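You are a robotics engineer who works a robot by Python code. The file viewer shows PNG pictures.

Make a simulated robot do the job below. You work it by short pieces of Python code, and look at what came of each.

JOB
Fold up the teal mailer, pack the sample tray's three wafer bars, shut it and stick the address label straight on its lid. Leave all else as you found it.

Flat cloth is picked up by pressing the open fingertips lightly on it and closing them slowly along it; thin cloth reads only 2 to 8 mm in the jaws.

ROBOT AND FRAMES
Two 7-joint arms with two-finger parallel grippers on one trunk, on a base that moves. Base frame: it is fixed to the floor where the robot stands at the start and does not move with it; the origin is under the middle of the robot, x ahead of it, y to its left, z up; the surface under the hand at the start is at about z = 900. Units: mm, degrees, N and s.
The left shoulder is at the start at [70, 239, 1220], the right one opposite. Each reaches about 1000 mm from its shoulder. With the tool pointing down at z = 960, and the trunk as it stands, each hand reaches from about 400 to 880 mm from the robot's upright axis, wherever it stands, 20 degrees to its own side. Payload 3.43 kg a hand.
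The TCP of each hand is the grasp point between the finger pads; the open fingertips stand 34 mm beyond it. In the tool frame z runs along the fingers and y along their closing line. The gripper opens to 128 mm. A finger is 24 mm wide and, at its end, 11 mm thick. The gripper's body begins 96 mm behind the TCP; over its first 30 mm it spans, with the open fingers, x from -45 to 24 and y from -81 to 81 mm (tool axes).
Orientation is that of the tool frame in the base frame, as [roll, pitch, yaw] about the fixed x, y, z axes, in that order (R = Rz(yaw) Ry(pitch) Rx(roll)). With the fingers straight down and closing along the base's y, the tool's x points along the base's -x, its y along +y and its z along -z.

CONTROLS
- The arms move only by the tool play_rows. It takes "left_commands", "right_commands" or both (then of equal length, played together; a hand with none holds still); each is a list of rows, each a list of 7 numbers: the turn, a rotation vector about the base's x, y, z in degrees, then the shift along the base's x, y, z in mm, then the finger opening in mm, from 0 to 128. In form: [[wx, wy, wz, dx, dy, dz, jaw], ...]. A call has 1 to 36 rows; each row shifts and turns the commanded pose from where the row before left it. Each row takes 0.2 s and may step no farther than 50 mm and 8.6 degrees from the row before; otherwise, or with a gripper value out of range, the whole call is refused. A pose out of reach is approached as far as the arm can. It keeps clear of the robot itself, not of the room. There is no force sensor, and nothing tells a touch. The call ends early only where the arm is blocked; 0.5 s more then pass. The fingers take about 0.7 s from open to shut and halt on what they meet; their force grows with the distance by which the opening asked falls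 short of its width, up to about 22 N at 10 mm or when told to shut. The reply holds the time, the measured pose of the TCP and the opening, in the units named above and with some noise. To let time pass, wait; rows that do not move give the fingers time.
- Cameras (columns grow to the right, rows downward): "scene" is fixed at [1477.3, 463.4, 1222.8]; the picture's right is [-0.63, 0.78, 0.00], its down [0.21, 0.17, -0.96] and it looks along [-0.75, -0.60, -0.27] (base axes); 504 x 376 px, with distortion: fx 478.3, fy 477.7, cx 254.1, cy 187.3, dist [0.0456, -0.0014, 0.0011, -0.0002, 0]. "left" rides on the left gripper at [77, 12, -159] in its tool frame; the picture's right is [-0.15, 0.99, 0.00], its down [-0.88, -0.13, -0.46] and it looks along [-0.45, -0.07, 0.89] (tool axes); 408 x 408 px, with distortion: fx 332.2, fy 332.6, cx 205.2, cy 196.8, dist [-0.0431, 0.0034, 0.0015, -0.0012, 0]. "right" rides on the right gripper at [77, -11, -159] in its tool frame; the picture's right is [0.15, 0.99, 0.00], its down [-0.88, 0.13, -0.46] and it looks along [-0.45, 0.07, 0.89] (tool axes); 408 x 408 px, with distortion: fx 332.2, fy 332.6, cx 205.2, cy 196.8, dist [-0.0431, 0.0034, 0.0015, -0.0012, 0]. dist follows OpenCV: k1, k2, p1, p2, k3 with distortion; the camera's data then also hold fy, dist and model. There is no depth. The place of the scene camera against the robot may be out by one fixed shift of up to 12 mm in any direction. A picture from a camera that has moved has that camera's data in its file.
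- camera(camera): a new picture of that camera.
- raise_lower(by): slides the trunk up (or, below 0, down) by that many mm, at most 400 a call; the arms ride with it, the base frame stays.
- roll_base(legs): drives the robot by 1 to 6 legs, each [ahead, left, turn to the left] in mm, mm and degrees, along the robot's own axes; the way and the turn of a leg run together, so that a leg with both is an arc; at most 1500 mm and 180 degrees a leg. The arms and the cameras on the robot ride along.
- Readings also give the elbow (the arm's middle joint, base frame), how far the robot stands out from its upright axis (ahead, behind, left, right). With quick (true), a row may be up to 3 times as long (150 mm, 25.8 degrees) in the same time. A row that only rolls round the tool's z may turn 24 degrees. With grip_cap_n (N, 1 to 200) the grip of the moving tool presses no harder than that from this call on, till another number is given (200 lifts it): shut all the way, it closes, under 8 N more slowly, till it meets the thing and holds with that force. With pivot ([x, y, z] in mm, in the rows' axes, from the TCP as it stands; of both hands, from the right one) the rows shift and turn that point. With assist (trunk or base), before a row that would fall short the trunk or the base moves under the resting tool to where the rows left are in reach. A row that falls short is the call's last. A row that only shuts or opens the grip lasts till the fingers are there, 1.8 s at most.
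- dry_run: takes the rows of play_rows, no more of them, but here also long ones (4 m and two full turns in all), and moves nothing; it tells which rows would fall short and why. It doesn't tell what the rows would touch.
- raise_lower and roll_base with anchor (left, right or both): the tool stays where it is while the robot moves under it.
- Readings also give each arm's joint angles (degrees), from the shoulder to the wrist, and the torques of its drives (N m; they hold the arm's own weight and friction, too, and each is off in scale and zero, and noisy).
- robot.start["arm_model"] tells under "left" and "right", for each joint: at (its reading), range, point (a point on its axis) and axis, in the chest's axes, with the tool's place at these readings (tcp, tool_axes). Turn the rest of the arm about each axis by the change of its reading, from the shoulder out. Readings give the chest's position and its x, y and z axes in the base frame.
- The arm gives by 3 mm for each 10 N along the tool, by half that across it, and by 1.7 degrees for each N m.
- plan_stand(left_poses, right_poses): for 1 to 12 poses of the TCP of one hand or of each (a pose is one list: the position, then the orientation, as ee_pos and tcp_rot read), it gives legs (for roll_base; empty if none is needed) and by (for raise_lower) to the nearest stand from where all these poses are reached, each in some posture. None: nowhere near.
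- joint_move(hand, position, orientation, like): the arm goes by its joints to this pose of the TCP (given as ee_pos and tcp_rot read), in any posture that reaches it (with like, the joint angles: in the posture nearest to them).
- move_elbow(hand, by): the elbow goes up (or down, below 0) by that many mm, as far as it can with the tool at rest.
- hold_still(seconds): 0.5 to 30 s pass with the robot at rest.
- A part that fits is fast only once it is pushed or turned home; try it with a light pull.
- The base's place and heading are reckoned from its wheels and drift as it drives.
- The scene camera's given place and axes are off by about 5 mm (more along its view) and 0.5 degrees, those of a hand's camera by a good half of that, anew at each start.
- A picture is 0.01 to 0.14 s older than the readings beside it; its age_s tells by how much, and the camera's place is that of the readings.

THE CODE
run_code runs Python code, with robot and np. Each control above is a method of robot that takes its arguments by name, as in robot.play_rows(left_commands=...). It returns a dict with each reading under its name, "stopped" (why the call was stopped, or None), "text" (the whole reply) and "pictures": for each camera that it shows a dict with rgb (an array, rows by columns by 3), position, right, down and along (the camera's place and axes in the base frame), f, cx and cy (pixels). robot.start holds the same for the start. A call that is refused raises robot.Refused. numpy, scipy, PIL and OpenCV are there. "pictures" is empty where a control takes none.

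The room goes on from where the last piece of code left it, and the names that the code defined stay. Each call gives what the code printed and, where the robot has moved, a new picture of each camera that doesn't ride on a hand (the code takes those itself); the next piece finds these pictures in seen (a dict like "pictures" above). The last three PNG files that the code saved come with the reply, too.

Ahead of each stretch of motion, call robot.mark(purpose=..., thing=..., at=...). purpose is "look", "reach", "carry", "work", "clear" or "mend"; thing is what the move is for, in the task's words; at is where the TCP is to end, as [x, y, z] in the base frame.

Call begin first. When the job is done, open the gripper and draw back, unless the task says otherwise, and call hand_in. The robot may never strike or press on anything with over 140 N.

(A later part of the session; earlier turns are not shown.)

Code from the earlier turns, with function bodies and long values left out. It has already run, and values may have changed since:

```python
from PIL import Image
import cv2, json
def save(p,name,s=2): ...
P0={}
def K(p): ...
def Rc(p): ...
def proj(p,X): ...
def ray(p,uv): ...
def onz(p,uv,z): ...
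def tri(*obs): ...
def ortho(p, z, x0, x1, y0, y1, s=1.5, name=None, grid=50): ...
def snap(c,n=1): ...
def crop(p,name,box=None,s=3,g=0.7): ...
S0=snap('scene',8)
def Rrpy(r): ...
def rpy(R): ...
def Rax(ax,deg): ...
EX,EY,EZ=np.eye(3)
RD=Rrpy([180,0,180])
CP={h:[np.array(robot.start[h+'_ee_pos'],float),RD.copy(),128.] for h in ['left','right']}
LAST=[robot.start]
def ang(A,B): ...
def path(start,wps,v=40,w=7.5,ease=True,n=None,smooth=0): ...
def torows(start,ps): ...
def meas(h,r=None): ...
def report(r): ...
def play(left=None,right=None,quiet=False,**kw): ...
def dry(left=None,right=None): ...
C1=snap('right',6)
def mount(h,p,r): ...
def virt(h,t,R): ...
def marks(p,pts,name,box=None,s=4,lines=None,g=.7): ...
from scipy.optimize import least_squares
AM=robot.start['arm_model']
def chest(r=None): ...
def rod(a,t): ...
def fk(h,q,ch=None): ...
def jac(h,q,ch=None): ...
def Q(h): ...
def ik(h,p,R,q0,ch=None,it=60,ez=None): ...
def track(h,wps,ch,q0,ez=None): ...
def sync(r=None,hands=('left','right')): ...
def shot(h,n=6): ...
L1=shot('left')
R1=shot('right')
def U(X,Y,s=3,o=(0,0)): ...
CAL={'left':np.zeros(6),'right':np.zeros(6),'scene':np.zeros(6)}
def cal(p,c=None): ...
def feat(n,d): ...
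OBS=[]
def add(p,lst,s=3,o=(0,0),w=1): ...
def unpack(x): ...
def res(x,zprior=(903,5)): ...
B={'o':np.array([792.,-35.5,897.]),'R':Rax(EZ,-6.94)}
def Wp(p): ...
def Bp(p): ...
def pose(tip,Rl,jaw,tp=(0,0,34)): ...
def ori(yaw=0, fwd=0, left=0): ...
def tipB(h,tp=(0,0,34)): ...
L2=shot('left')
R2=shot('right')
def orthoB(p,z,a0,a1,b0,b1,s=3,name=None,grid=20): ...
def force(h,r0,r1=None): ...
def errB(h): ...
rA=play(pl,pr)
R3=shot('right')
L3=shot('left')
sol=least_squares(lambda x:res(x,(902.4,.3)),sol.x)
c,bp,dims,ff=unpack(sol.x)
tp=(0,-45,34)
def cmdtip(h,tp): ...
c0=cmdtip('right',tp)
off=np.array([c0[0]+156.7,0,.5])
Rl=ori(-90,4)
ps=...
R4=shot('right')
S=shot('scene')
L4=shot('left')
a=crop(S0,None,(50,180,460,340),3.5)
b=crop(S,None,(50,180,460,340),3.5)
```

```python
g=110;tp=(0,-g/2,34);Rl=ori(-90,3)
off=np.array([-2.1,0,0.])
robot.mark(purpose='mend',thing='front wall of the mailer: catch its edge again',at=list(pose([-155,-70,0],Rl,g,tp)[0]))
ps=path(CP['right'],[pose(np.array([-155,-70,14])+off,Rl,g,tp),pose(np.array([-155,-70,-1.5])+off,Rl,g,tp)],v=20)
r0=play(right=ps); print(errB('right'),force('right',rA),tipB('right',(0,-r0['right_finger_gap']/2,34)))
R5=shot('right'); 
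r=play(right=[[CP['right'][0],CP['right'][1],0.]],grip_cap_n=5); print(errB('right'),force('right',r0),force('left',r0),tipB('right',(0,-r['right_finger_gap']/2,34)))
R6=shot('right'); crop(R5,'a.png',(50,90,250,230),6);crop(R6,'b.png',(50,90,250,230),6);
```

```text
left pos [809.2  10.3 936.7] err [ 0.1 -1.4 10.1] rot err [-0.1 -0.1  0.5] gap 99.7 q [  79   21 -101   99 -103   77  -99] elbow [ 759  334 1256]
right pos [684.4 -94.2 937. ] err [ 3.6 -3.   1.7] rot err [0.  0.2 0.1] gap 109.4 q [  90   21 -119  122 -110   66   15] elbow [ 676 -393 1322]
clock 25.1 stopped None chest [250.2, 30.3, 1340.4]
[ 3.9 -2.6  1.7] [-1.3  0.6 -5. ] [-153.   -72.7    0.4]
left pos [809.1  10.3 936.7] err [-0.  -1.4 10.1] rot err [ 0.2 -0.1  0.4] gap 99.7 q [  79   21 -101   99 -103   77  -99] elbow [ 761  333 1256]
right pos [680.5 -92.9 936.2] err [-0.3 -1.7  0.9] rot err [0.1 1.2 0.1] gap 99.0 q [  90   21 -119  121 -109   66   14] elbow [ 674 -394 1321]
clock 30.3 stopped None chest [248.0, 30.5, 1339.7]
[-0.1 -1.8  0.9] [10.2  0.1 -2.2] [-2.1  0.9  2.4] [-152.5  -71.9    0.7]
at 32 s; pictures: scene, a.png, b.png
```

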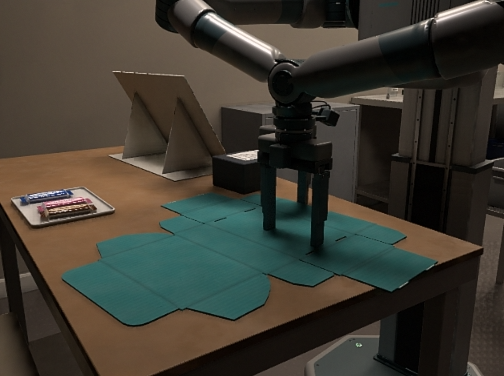

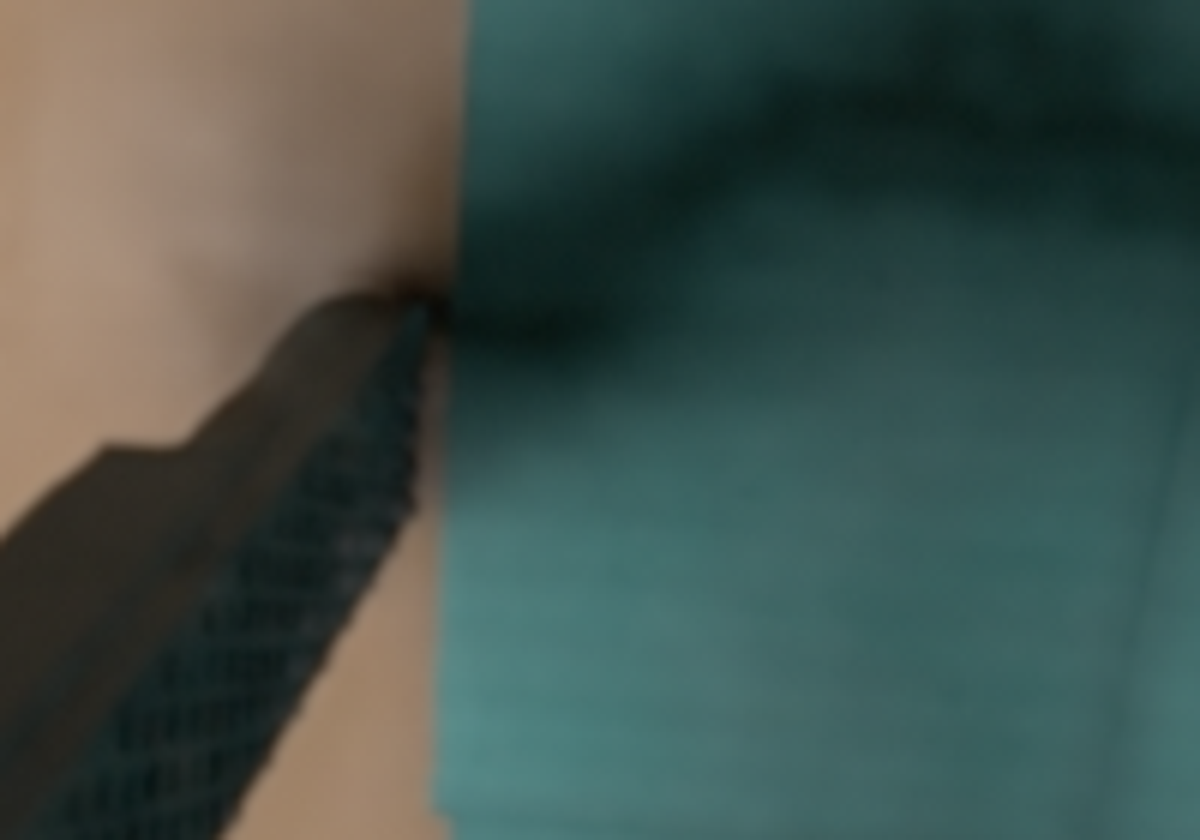

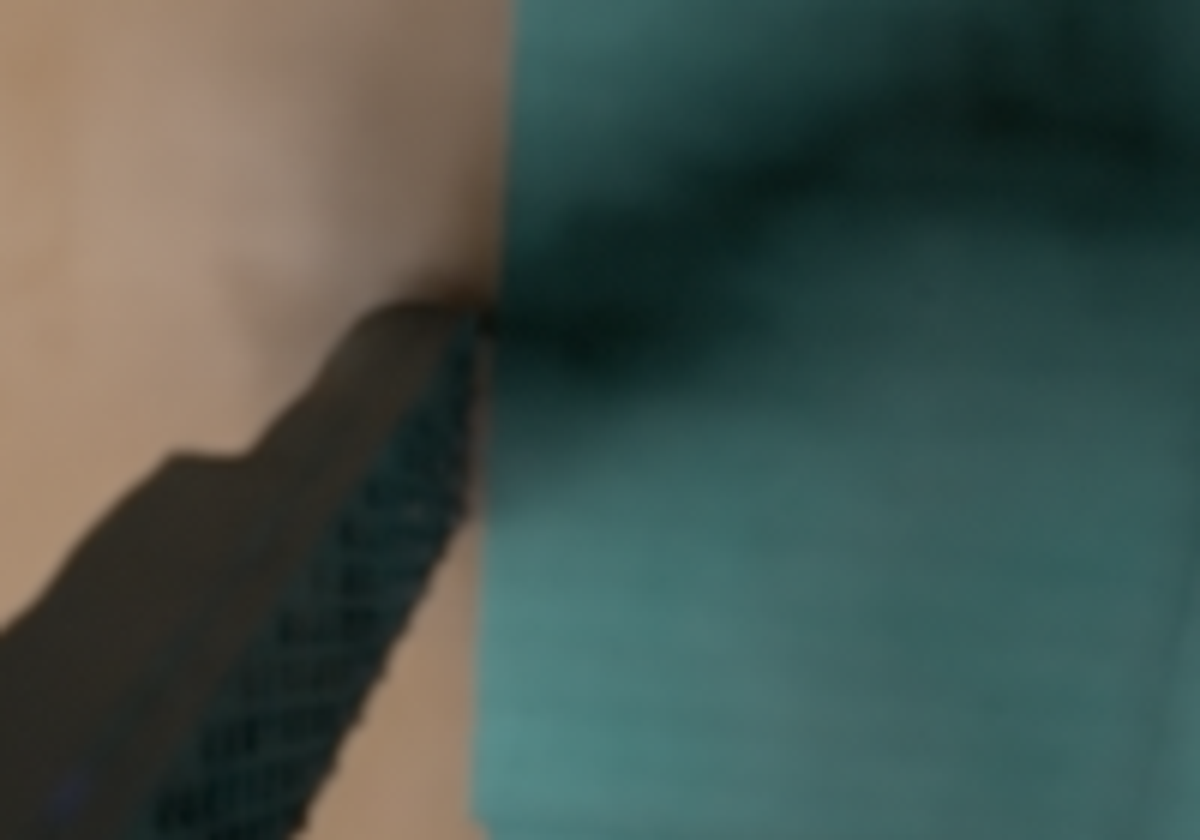

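```python
def rel(h,d,R=None,jaw=None,base=None):
    b=base or CP[h]; return [b[0]+B['R']@np.array(d,float),b[1] if R is None else R,b[2] if jaw is None else jaw]
def st(h='right',sg=-1,ref=None):
    r=LAST[0]; print(h,'err',errB(h),'F',force(h,ref or r0),'pad',tipB(h,(0,sg*r[h+'_finger_gap']/2,34)),'gap',r[h+'_finger_gap'],'t',r['clock'])
r=play(right=[rel('right',[1.5,0,1.2])]*2,quiet=True); st();st('left')
R7=shot('right'); crop(R7,'a.png',(50,90,250,230),6);
```

```text
right err [ 0.7 -1.6 -0.6] F [9.4 0.9 1.5] pad [-149.1  -71.6    0.2] gap 97.1 t 34.7
left err [ 0.3 -1.5 10.1] F [-1.8  1.3  2.1] pad [12.  -3.8  2.5] gap 99.7 t 34.7
at 36 s; pictures: scene, a.png
```

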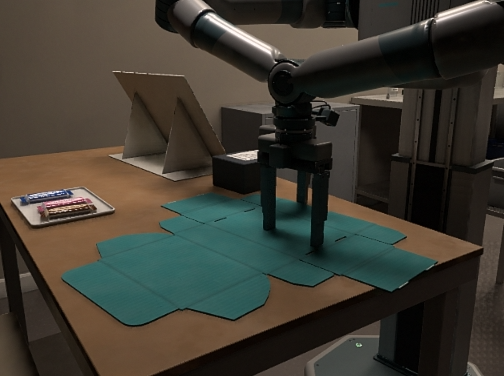

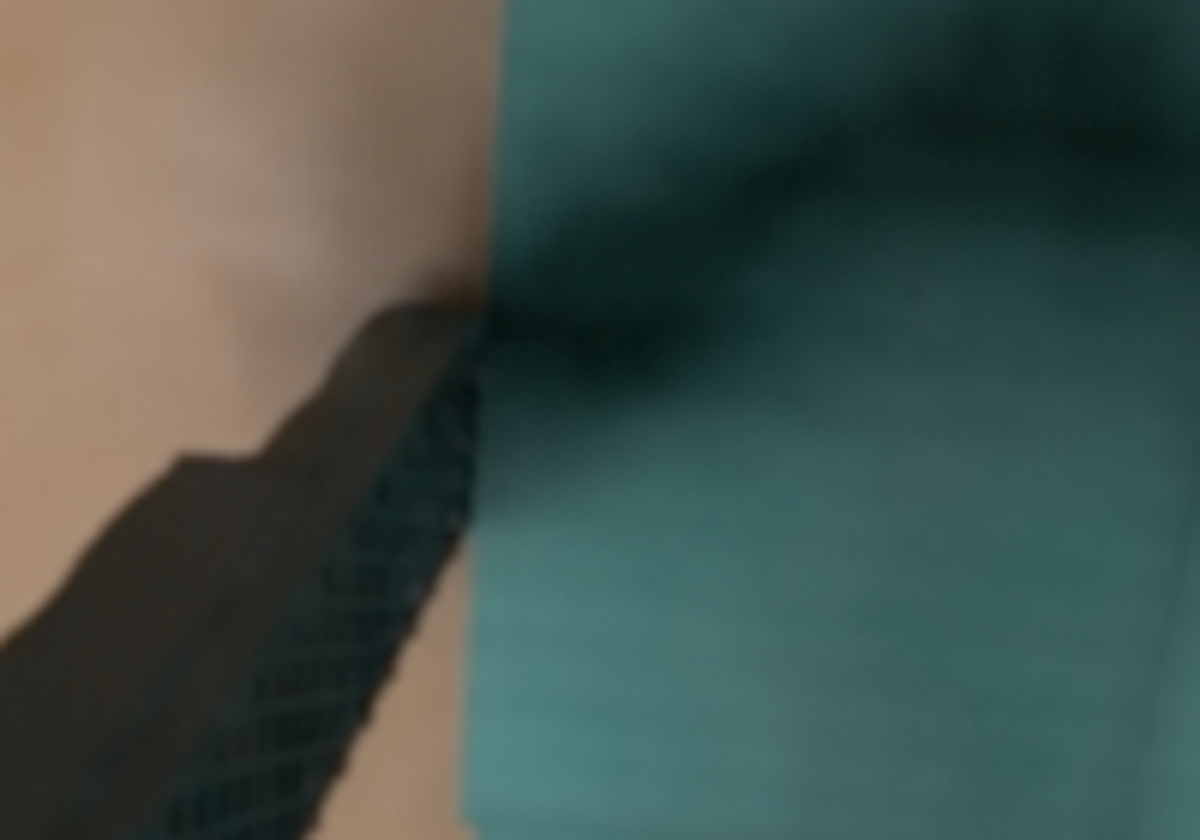

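```python
b0=[x for x in CP['right']]
def arc(ph,r=74): return [r*(1-np.cos(np.radians(ph))),0,r*np.sin(np.radians(ph))]
robot.mark(purpose='work',thing='front wall of the mailer',at=list(rel('right',arc(50))[0]))
r=play(right=[rel('right',arc(ph),base=b0) for ph in (2,6,10)],quiet=True); st()
R8=shot('right',2); crop(R8,'a.png',None,3);
```

```text
right err [-1.  -0.5 -4.4] F [7.7 2.5 7.3] pad [-149.3  -70.6    9. ] gap 97.0 t 37.2
at 38 s; pictures: scene, a.png
```

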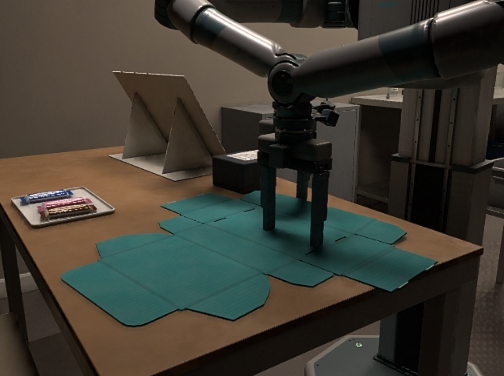

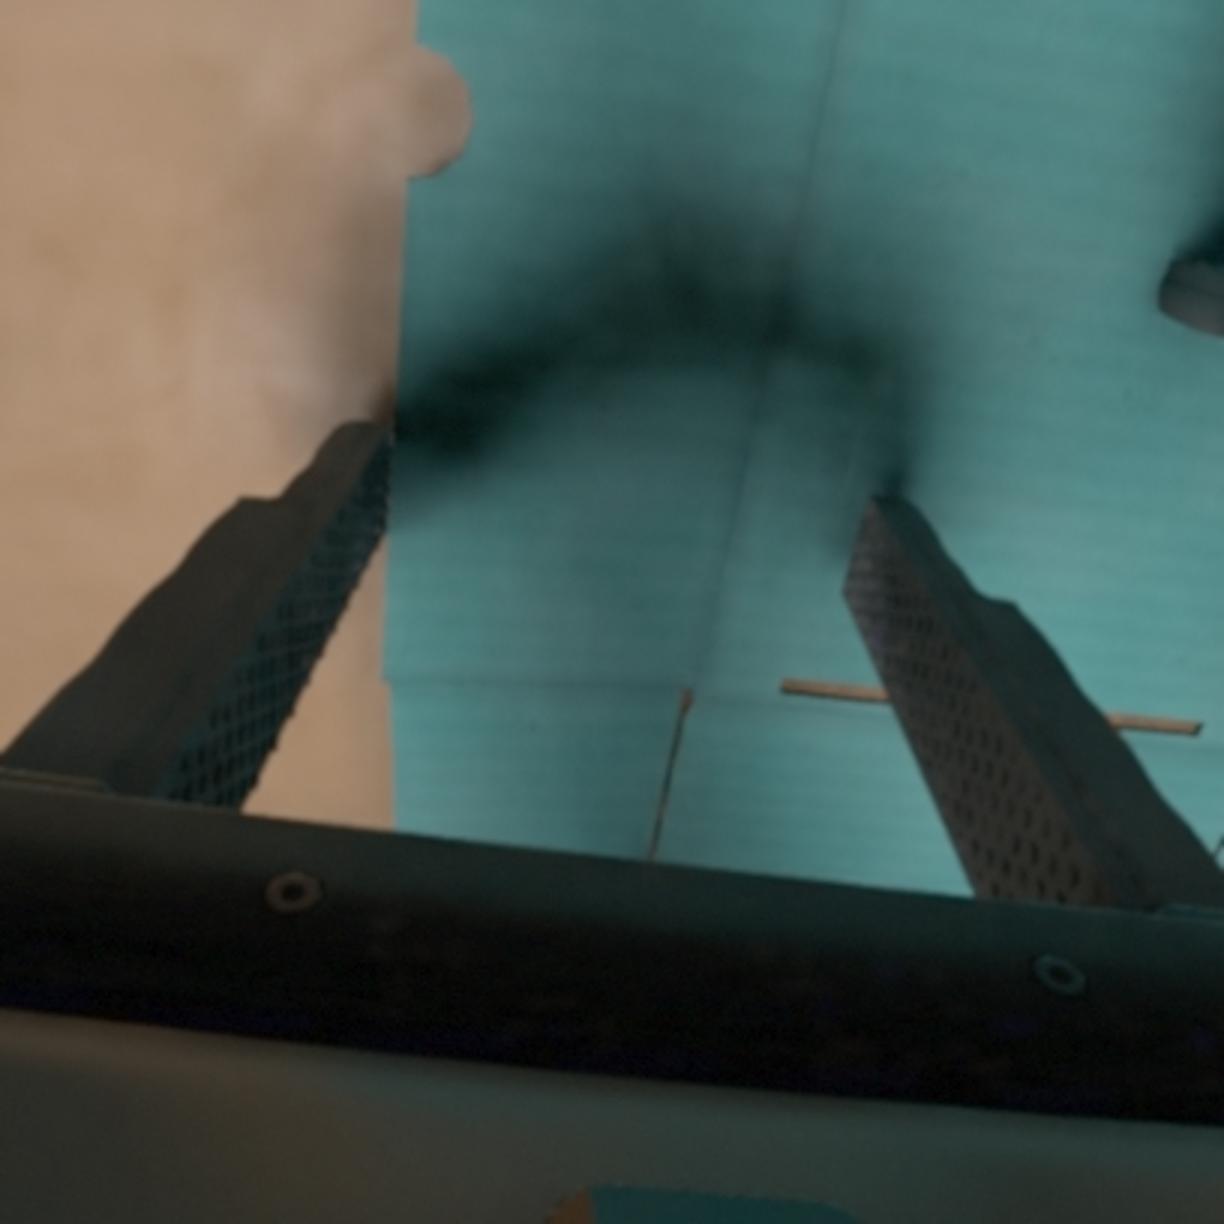

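```python
tp=(0,-48.5,34)
c1=Bp(b0[0]+b0[1]@np.array(tp))
ps=[pose(c1+arc(ph)+np.array([0,0,2.]),ori(-90,3+(ph-10)*.3),0,tp) for ph in (15,23,32,41,48,52)]
r=play(right=ps,quiet=True); st()
R9=shot('right',2); crop(R9,'a.png',None,3);
```

```text
right err [ 2.1 -1.8 -0.7] F [1.7 0.2 4.4] pad [-109.1  -71.8   62.2] gap 77.4 t 41.5
at 42 s; pictures: scene, a.png
```

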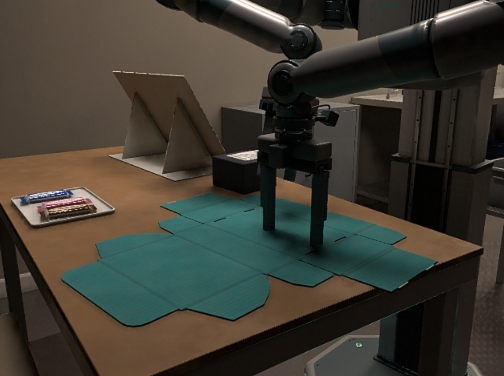

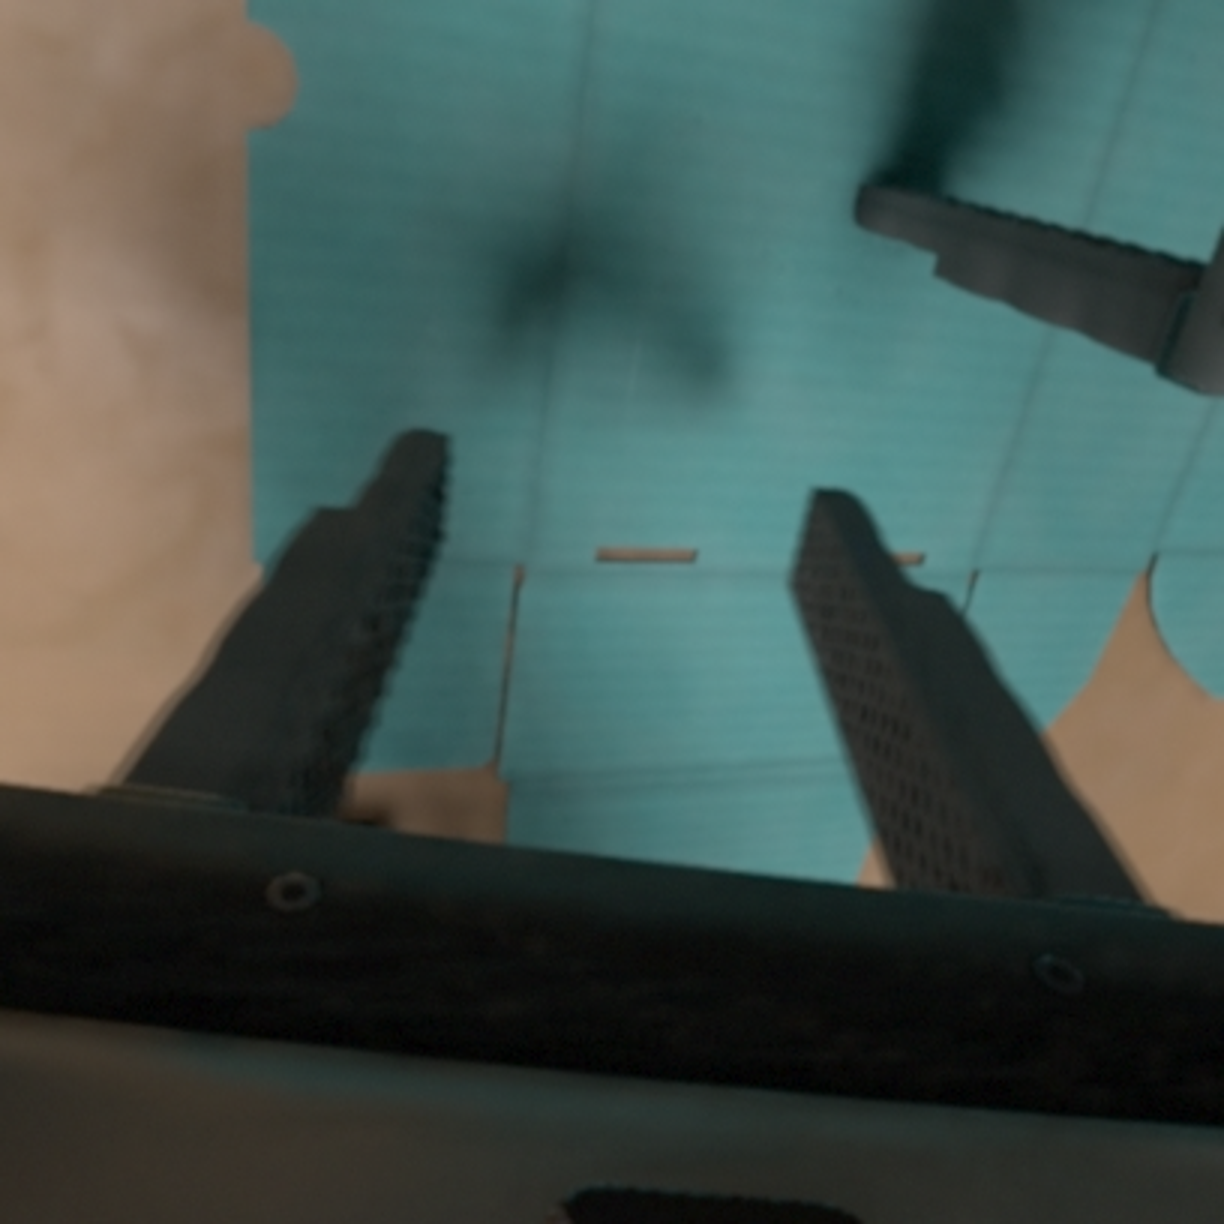

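```python
R9=shot('right',3);S=shot('scene')
orthoB(R9,2.4,-180,100,-220,30,5,'a.png',10);crop(S,'b.png',(230,170,440,300),6);crop(R9,'c.png',None,2);
```

```text
at 46 s; pictures: a.png, b.png, c.png
```

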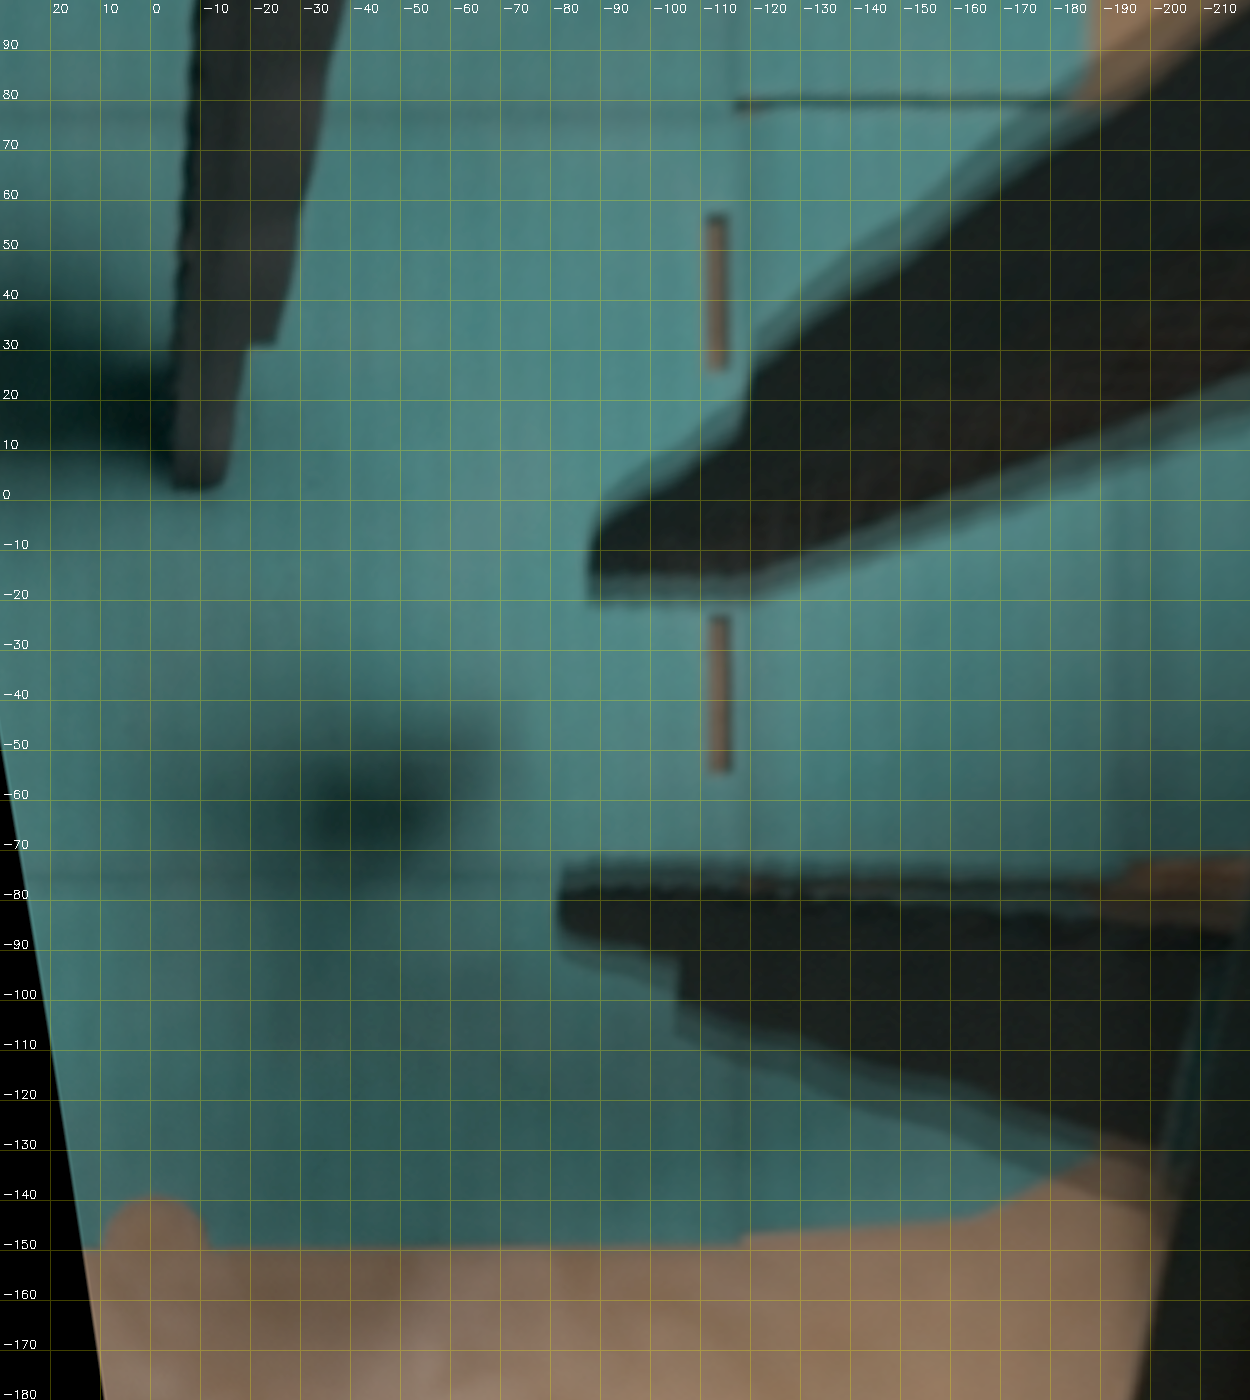

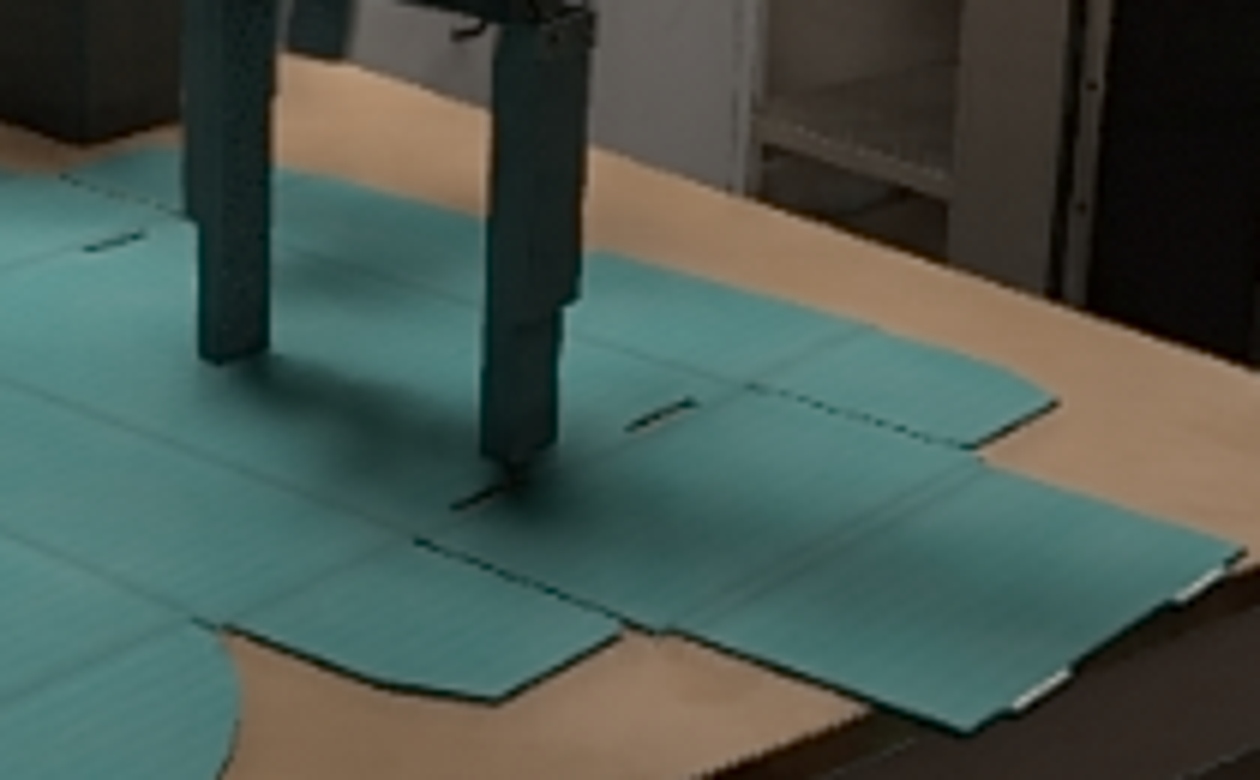

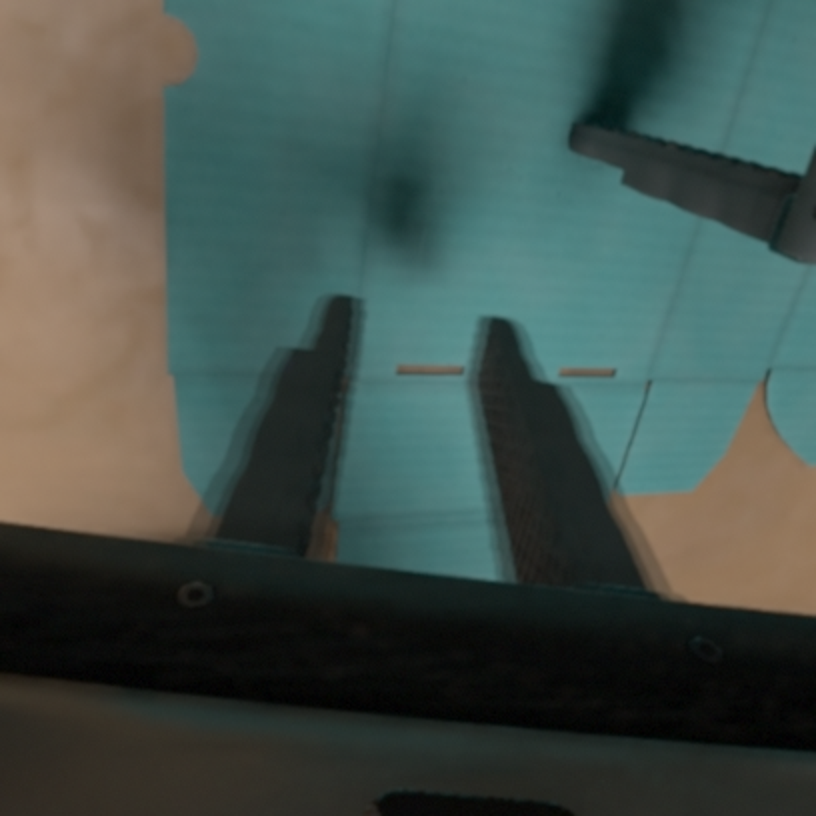

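```python
T=2.4; WA=76.5; LB=120.3; EB=116.8; HH=74.3; LL=148.5; WB=109.5
def mir(P,s): return [(a,b*s) for a,b in P]
PAN={'base':(None,None,None,[(-WA,-LB),(WA,-LB),(WA,LB),(-WA,LB)])}
PAN['front']=('base',(-WA,0),(0,1,0),[(-WA,-EB),(-WA,EB),(-WA-HH,EB),(-WA-HH,11),(-WA-HH+8,8),(-WA-HH+10.5,0),(-WA-HH+8,-8),(-WA-HH,-11),(-WA-HH,-EB)])
PAN['back']=('base',(WA,0),(0,-1,0),[(WA,-EB),(WA+HH,-EB),(WA+HH,EB),(WA,EB)])
A1=WA+HH;A2=A1+LL
PAN['lid']=('back',(A1,0),(0,-1,0),[(A1,-WB),(A2,-WB),(A2,WB),(A1,WB)])
PAN['tuck']=('lid',(A2,0),(0,-1,0),[(A2,-105),(A2+52,-105),(A2+63,-100),(A2+68,-88),(A2+68,88),(A2+63,100),(A2+52,105),(A2,105)])
for s,nm in((1,'L'),(-1,'R')):
    PAN['fear'+nm]=('front',(0,s*EB),(s,0,0),mir([(-79.5,EB),(-80.5,189),(-134,189),(-145.5,166),(-149,EB)],s))
    PAN['bear'+nm]=('back',(0,s*EB),(s,0,0),mir([(79.5,EB),(80.5,189),(134,189),(145.5,166),(149,EB)],s))
    PAN['out'+nm]=('base',(0,s*LB),(s,0,0),mir([(-78,LB),(78,LB),(78,194.5),(-78,194.5)],s))
    PAN['spine'+nm]=('out'+nm,(0,s*194.5),(s,0,0),mir([(-74,194.5),(74,194.5),(74,201.5),(-74,201.5)],s))
    PAN['in'+nm]=('spine'+nm,(0,s*201.5),(s,0,0),mir([(-74,201.5),(74,201.5),(71,274.5),(52,274.5),(52,278),(28,278),(28,274.5),(-28,274.5),(-28,278),(-52,278),(-52,274.5),(-71,274.5)],s))
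    PAN['wing'+nm]=('lid',(0,s*WB),(s,0,0),mir([(152,WB),(156,124),(168,140),(188,158),(213,174),(270,174),(292,WB)],s))
ANG={k:0. for k in PAN}
def frames(A):
    F={'base':(np.eye(3),np.zeros(3))}
    for k,(par,pt,ax,poly) in PAN.items():
        if par is None: continue
        R,t=F[par]; Ri=Rax(ax,A.get(k,0)); c=np.array([*pt,T/2]); F[k]=(R@Ri,t+R@(c-Ri@c))
    return F
def pt3(F,k,a,b,z=T/2): R,t=F[k]; return R@np.array([a,b,z])+t
def polys(A,z=T/2):
    F=frames(A); return {k:np.array([pt3(F,k,a,b,z) for a,b in PAN[k][3]]) for k in PAN}
def overlay(p,A,name,box=None,s=3,only=None,g=.7):
    ls=[np.array([Wp(x) for x in np.vstack([v,v[:1]])]) for k,v in polys(A).items() if only is None or k in only]
    return marks(cal(p),None,name,box,s,ls,g)
def fitbox(obs,A,free,pose_free=True,prior=None):
    """obs: (picture, panel, a, b, uv)"""
    def f(x):
        AA=dict(A);AA.update(dict(zip(free,x[3:])));F=frames(AA);Rb=B['R']@Rax(EZ,x[2]);o=B['o']+B['R']@[x[0],x[1],0];e=[]
        for p,k,a,b,uv in obs: e+=list(proj(cal(p),o+Rb@pt3(F,k,a,b))[0]-uv)
        return np.r_[e,x[:3]*(.02 if pose_free else 100),(x[3:]-[A[k] for k in free])*.003]
    s_=least_squares(f,np.r_[0,0,0,[A[k] for k in free]]); print('shift',s_.x[:3],dict(zip(free,s_.x[3:].round(1))),'res',s_.fun[:2*len(obs)]); return s_.x
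ob=[(R8,'base',-56,-114.2,U(782,686)),(R8,'base',56,-114.2,U(1201,728)),(R8,'base',-78.5,-117,U(689,690)),(R8,'front',-WA-HH,-EB,U(383,680)),(R8,'front',-WA-HH,11,U(418,44)),(R8,'front',-WA-HH,-11,U(409,178))]
fitbox(ob,ANG,['front'])
print(Bp(R8['tcp']+R8['R']@[0,-48.5,34]), Bp(R8['position']))
ob=[(R7,'front',-WA-HH,-EB,U(464,818,6,(50,90)))]
crop(R7,'a.png',None,3);
```

```text
shift [-0.1 -1.9  0.3] {'front': np.float64(9.0)} res [ 0.  -0.2 -0.2  0.6  0.1 -1.5  0.1 -0.2 -0.2  0.1  0.2  0.7]
[-149.3  -70.6    9. ] [-120.3    5.6  205. ]
at 46 s; pictures: a.png
```

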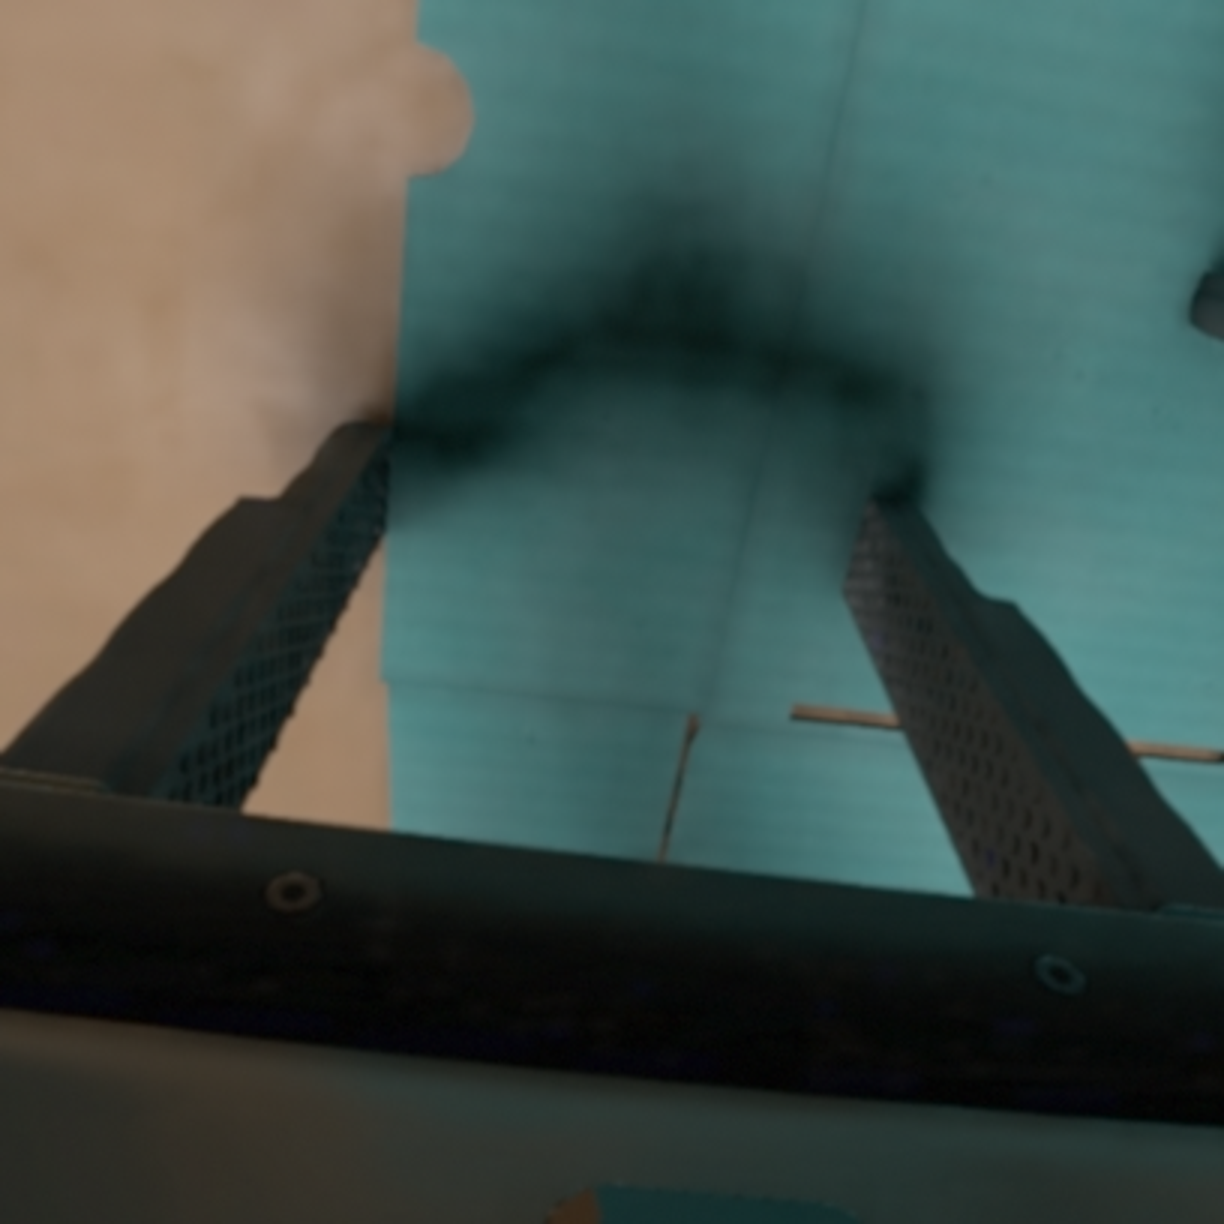

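```python
def boxpts(x,y,z,st=6):
    g=[np.linspace(lo,hi,max(2,int(np.ceil((hi-lo)/st))+1)) for lo,hi in (x,y,z)]
    P=np.stack(np.meshgrid(*g,indexing='ij'),-1).reshape(-1,3)
    m=np.zeros(len(P),bool)
    for k,(lo,hi) in enumerate((x,y,z)): m|=np.isclose(P[:,k],lo)|np.isclose(P[:,k],hi)
    return P[m]
def cyl(r,z0,z1): return np.array([[r*np.cos(t),r*np.sin(t),z] for z in np.arange(z0,z1,10) for t in np.linspace(0,6.28,24)])
_f1=boxpts((-12,12),(0,11),(-10,34),3);_f2=boxpts((-12,12),(0,17),(-96,-5),5)
_body=np.vstack([boxpts((-24,24),(-81,81),(-152,-96),9),boxpts((-45,-24),(-24,24),(-135,-96),9),cyl(42,-300,-150)])
def hand(h,ps):
    g=ps[2]/2; f=np.vstack([_f1,_f2])+[0,g,0]; s=1 if h=='left' else -1
    cam=boxpts((40,102),(12*s-25,12*s+25),(-195,-150),9)
    parts={'f+':f,'f-':f*[1,-1,1],'body':_body,'cam':cam}
    return {k:Bp(v@ps[1].T+ps[0]) for k,v in parts.items()}
from scipy.spatial import cKDTree
def pandist(P,F,k):
    R,t=F[k]; L=(P-t)@R; poly=np.array(PAN[k][3],float); a=poly;b=np.roll(poly,-1,0);d=b-a
    w=L[:,None,:2]-a[None]; tt=np.clip((w*d).sum(2)/(d*d).sum(1),0,1); de=np.linalg.norm(w-tt[...,None]*d,axis=2).min(1)
    cond=((a[None,:,1]>L[:,None,1])!=(b[None,:,1]>L[:,None,1]))&(L[:,None,0]<a[None,:,0]+(L[:,None,1]-a[None,:,1])*d[:,0]/np.where(d[:,1]==0,1e-9,d[:,1]))
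    de[cond.sum(1)%2==1]=0
    return np.hypot(de,np.maximum(np.abs(L[:,2]-T/2)-T/2,0)).min()
TABLE=np.array([[637,283],[1215,104],[1215-415,104-1340],[637-415,283-1340]],np.float32)
def clear(L=None,R=None,A=None,thr=12,lab=''):
    F=frames(ANG if A is None else A);H={h:hand(h,p) for h,p in(('left',L),('right',R)) if p is not None};out=[]
    for h,parts in H.items():
        for pn,P in parts.items():
            for k in PAN:
                d=pandist(P,F,k)
                if d<thr: out.append(f'{h[0]}.{pn}-{k}:{d:.0f}')
            Wd=P@B['R'].T+B['o']; low=Wd[Wd[:,2]<900+thr]
            if len(low):
                d=min(np.hypot(max(0,-cv2.pointPolygonTest(TABLE,(float(x),float(y)),True)),max(0,z-900)) for x,y,z in low)
                if d<thr: out.append(f'{h[0]}.{pn}-table:{d:.0f}')
            Lb=(Wd-BLK[0])@BLK[1]; d=np.linalg.norm(np.maximum(np.abs(Lb)-BLK[2],0),axis=1).min()
            if d<thr: out.append(f'{h[0]}.{pn}-block:{d:.0f}')
    if len(H)==2: out.append('hands:%.0f'%cKDTree(np.vstack(list(H['left'].values()))).query(np.vstack(list(H['right'].values())))[0].min())
    print(lab,' '.join(out))
# label block and table corners
P0['right']['cam']='right';C1['cam']='right'
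for nm,uvS,uvR in [('top back-left',U(1222,173,5,(0,130)),U(581,688)),('top front-left',U(1383,137,5,(0,130)),U(306,668))]:
    print(nm,tri((cal(S0),uvS),(cal(R1),uvR)))
print('bottom',onz(cal(R1),[U(329,587),U(567,604)],900), onz(cal(S0),[U(1068,275,5,(0,130)),U(1217,319,5,(0,130)),U(1380,281,5,(0,130))],900))
print('table',onz(cal(S0),[U(1400,407,6,(250,180)),U(0,945,6,(250,180)),U(230,0,6,(250,180))],900),onz(cal(L1),[U(910,272),U(825,812),U(200,808)],900),onz(cal(R1),[U(285,0),U(205,450)],900))
```

```text
top back-left (array([ 654.6, -228. ,  972.5]), [array([-0.1, -0.1]), array([-0.1, -0.2])])
top front-left (array([ 549.8, -212.4,  973.2]), [array([0.2, 0.1]), array([0.2, 0.4])])
bottom [[ 549.8 -215.   900. ]
 [ 656.2 -229.1  900. ]] [[ 634.3 -345.5  900. ]
 [ 649.1 -236.2  900. ]
 [ 548.4 -215.1  900. ]]
table [[ 650.3  285.6  900. ]
 [1096.8  146.7  900. ]
 [ 479.8 -225.5  900. ]] [[ 893.8  204.4  900. ]
 [1237.3   99.9  900. ]
 [1121.6 -314.2  900. ]] [[ 557.5   13.3  900. ]
 [ 506.8 -149.6  900. ]]
at 46 s; pictures: none, as the robot has not moved
```

```python
TABLE=np.array([[642,284],[1237,100],[1237-415,100-1340],[642-415,284-1340]],np.float32)
BLK=(np.array([594.6,-277.2,936.5]),Rax(EZ,-7.9),np.array([53.5,57,36.5]))
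def touch(h,k,A,a,b,Rl,jaw=0,gap=0,side=-1,tp=(0,0,34)):
    """fingertips at the panel's point (a,b), on its outer (side -1) or inner (+1) face"""
    F=frames(A);R,t=F[k]; tip=pt3(F,k,a,b); ps=pose(tip,Rl,jaw,tp)
    H=hand(h,ps); P=np.vstack([H['f+'],H['f-']]); L=(P-t)@R
    poly=np.array(PAN[k][3],np.float32); ins=np.array([cv2.pointPolygonTest(poly,(float(x),float(y)),False)>=0 for x,y in L[:,:2]])
    ins&=np.abs(L[:,2])<60
    d=(L[ins,2].max()+gap) if side<0 else (T-L[ins,2].min()+gap)
    return pose(tip+side*R[:,2]*d,Rl,jaw,tp)
def azi(az,tilt,roll=0): return Rax(EZ,az)@Rax(EY,-tilt)@Rax(EZ,roll)@RD
def iktrack(h,ps,every=1,q=None,ez=None):
    q=Q(h) if q is None else q
    for i,p in enumerate(ps):
        q,e,pts=ik(h,p[0],p[1],q,None,30,ez)
        if i%every==0 or i==len(ps)-1 or e>1: print(h[0],i,'e%.0f'%e,np.round(q).astype(int),np.round(pts[3]).astype(int))
    return q
Bold=dict(B); 
B['o']=Wp([-88,88,0])
Rf=azi(-30,48,20)
hold2=pose([0,-48,2.4],ori(),100)
pre=pose([-180,90,45],Rf,0)
arcs=[touch('left','front',{'front':ph},-WA-57,75,Rf) for ph in (0,20,40,60,80,100,115,125)]
for ph,p in zip((0,20,40,60,80,100,115,125),arcs): print(ph,Bp(p[0]+p[1]@[0,0,34]),end=' ');clear(p,hold2,{'front':ph})
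Rw=azi(-60,48,30)
hold3=pose([5,-48,2.4],ori(0,30),100)
arcw=[touch('left','wingL',{'back':ph},240,158,Rw) for ph in (0,15,30)]
for ph,p in zip((0,15,30),arcw): print(ph,Bp(p[0]+p[1]@[0,0,34]),end=' ');clear(p,hold3,{'back':ph,'front':85})
allp=path(CP['left'],[pre]+arcs+[pose([0,220,100],Rw,0)]+arcw,v=60,w=12)
B.update(Bold)
iktrack('left',allp,2);
```

```text
0 [-133.5   75.   -35.5]  l.f+-front:0 l.f+-fearL:9 l.f+-table:0 l.f--front:0 l.f--table:1 r.f+-base:0 r.f+-table:2 r.f--base:0 r.f--outR:11 r.f--table:2 hands:130
20 [-137.9   75.    -0.7]  l.f+-front:0 l.f+-table:6 l.f--front:0 l.f--table:9 r.f+-base:0 r.f+-table:2 r.f--base:0 r.f--outR:11 r.f--table:2 hands:131
40 [-130.    75.    26.2]  l.f+-front:0 l.f--front:0 r.f+-base:0 r.f+-table:2 r.f--base:0 r.f--outR:11 r.f--table:2 hands:121
60 [-117.1   75.    43.6]  l.f+-front:0 l.f--front:1 r.f+-base:0 r.f+-table:2 r.f--base:0 r.f--outR:11 r.f--table:2 hands:109
80 [-99.8  75.   55. ]  l.f+-front:0 l.f--front:2 r.f+-base:0 r.f+-table:2 r.f--base:0 r.f--outR:11 r.f--table:2 hands:94
100 [-78.1  75.   59.4]  l.f+-front:0 l.f--front:3 r.f+-base:0 r.f+-table:2 r.f--base:0 r.f--outR:11 r.f--table:2 hands:76
115 [-60.9  75.   56.8]  l.f+-front:0 l.f--front:4 r.f+-base:0 r.f+-table:2 r.f--base:0 r.f--outR:11 r.f--table:2 hands:63
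125 [-49.9  75.   52.2]  l.f+-front:0 l.f--front:4 r.f+-base:0 r.f+-table:2 r.f--base:0 r.f--outR:11 r.f--table:2 hands:56
0 [240.  158.  -46.5]  l.f+-table:8 l.f--wingL:0 l.f--table:0 r.f+-base:0 r.f+-table:0 r.f--base:0 r.f--outR:11 r.f--table:0 hands:214
15 [247.7 158.   -5.9]  l.f+-table:10 l.f--wingL:0 l.f--table:2 r.f+-base:0 r.f+-table:0 r.f--base:0 r.f--outR:11 r.f--table:0 hands:226
30 [243.7 158.   38.7]  l.f--wingL:0 r.f+-base:0 r.f+-table:0 r.f--base:0 r.f--outR:11 r.f--table:0 hands:231
l 0 e0 [  78   25 -103  107 -110   75  -94] [ 752  364 1250]
l 2 e0 [  74   38 -109  139 -141   78  -75] [ 712  455 1230]
l 3 e91 [  66   45 -111  141 -161   84  -74] [ 668  505 1195]
l 4 e273 [  67   51 -131  141 -161   92  -63] [ 639  544 1205]
l 5 e284 [  74   27 -144  141 -161  112  -29] [ 729  398 1206]
l 6 e205 [  75   12 -144  141 -161  112  -16] [ 751  283 1201]
l 7 e193 [  75   12 -144  141 -161  111  -17] [ 753  281 1207]
l 8 e234 [  84   17 -144  141 -161  111  -19] [ 765  314 1267]
l 9 e317 [  83   51 -144  141 -161   88  -53] [ 663  543 1278]
l 10 e122 [  37   73  -82  141 -161   51  -97] [ 496  645 1218]
l 12 e56 [  55   88  -85  129  -88   23 -169] [ 440  679 1313]
l 13 e105 [  38   81  -65  121  -81   29 -169] [ 466  668 1273]
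l 14 e102 [  25   69  -45  112  -86   39 -169] [ 487  639 1194]
l 15 e119 [  26   59  -41  103  -89   46 -169] [ 515  600 1137]
l 16 e146 [  30   51  -42   92  -90   49 -169] [ 549  558 1105]
l 17 e182 [  34   43  -42   79  -90   51 -169] [ 583  510 1082]
l 18 e151 [  39   46  -44   83  -90   53 -169] [ 595  522 1107]
l 19 e132 [  40   48  -44   86  -90   55 -169] [ 597  532 1121]
at 46 s; pictures: none, as the robot has not moved
```

```python
def iks(h,p,R,ch,ez=None,seeds=([80,25,-100,110,-100,75,-90],[80,40,-90,120,-90,70,20],[50,40,-60,120,-100,70,0])):
    best=None
    for s in seeds:
        q,e,pts=ik(h,p,R,s,ch,80,ez); rg=np.array(AM[h]['range']); m=np.minimum(q-rg[:,0],rg[:,1]-q).min()
        sc=e-m*.1
        if best is None or sc<best[0]: best=(sc,q,e,pts)
    return best[1:]
ch0=(np.array([0,0,1339.]),np.eye(3))
for D in (550,600,640):
    print('D',D)
    for lab,h,tip,Rl,tp in [('front30','left',[-146,85,-7],ori(90,30),(0,30,34)),('front45','left',[-146,85,-7],ori(90,45),(0,30,34)),('front45az','left',[-146,85,-7],azi(-30,45,90),(0,30,34)),('wing','left',[240,168,-7],azi(-90,45,90),(0,30,34)),('wing60','left',[240,168,-7],azi(-65,45,90),(0,30,34)),('backover','left',[50,95,60],azi(-120,60,90),(0,0,34)),('hold','right',[5,-48,2],ori(0,30),(0,0,34))]:
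        p=np.array([D,0,900.])+tip-Rl@np.array(tp); q,e,pts=iks(h,p,Rl,ch0); print(lab.ljust(10),'e%.0f'%e,np.round(q).astype(int),np.round(pts[3]).astype(int))
```

```text
D 550
front30    e0 [  74   22 -117  139 -150   98   34] [ 454  374 1214]
front45    e1 [  82    4 -141  141 -159  107   62] [ 487  250 1257]
front45az  e122 [  21   40  -68  141 -161   83  -39] [ 201  493 1019]
wing       e100 [  66   13  -45   17  -88   82 -169] [ 463  312 1193]
wing60     e0 [  56   29  -57   59  -87   56 -144] [ 398  426 1140]
backover   e66 [  47   19  -29   60  -86  107 -169] [ 385  362 1079]
hold       e0 [  78   21 -112  119 -142   82  -70] [ 465 -365 1245]
D 600
front30    e0 [  76   25 -115  133 -148   91   27] [ 452  393 1231]
front45    e1 [  83   12 -136  136 -161  100   51] [ 484  304 1267]
front45az  e65 [  13   33  -49  139 -161   80  -56] [170 454 981]
wing       e127 [  67   17  -59   27  -75   75 -169] [ 474  289 1214]
wing60     e0 [  62   20  -55   38  -84   60 -157] [ 437  363 1162]
backover   e124 [  57   14  -34   38  -87  108 -169] [ 432  328 1132]
hold       e0 [  85   19 -119  111 -138   71  -70] [ 478 -348 1292]
D 640
front30    e0 [  77   26 -113  127 -145   86   22] [ 451  402 1240]
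front45    e2 [  83   16 -132  132 -161   94   44] [ 479  336 1271]
front45az  e41 [  24   37  -57  133 -161   75  -49] [ 228  474 1017]
wing       e143 [  72    9  -63    6  -70   81 -169] [ 463  326 1200]
wing60     e28 [  71    8  -59    5  -72   64 -169] [ 461  318 1191]
backover   e162 [  66   10  -44   17  -82  106 -169] [ 456  310 1173]
hold       e0 [  85   19 -117  105 -135   67  -76] [ 479 -347 1291]
at 46 s; pictures: none, as the robot has not moved
```

```python
CP['right'][2]=0.
robot.mark(purpose='carry',thing='teal mailer: slide it to the table corner',at=list(CP['left'][0]+B['R']@[-80,86,4]))
r=play(left=[rel('left',[0,0,4.5])],quiet=True,grip_cap_n=200)
before={h:(meas(h)[0]-CP[h][0]) for h in CP}; rb=r
r=robot.roll_base(legs=[[-15,74,0],[-66,12,0]]); LAST[0]=r; print(r['stopped'],r['robot x, y, heading'],rb['robot x, y, heading'])
def rebase(r0_,r1_):
    x0,y0,t0=r0_['robot x, y, heading'];x1,y1,t1=r1_['robot x, y, heading'];Rr=Rax(EZ,t1-t0)
    for h in CP: CP[h]=[np.array([x1,y1,0])+Rr@(CP[h][0]-[x0,y0,0]),Rr@CP[h][1],CP[h][2]]
rebase(rb,r); report(r)
L5=shot('left');R10=shot('right');S1=shot('scene')
crop(L5,'a.png',None,3);crop(R10,'b.png',None,3);crop(S1,'c.png',None,3);
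```

```text
None [174.3, 128.4, -7.2] [246.6, 32.7, -7.3]
left pos [743.3 103.4 936.5] err [ 6.4 -5.   5.4] rot err [-0.1 -0.1 -0.3] gap 99.4 q [  79   22 -101   99 -103   77  -99] elbow [ 693  426 1254]
right pos [ 634.    -3.2 1004.6] err [ 4.6 -6.1 -1.5] rot err [ 0.   0.1 -0.3] gap 0.0 q [  96   22 -117  131 -118   73   25] elbow [ 604 -305 1370]
clock 48.8 stopped None chest [182.8, 124.7, 1338.1]
at 49 s; pictures: scene, a.png, b.png, c.png
```

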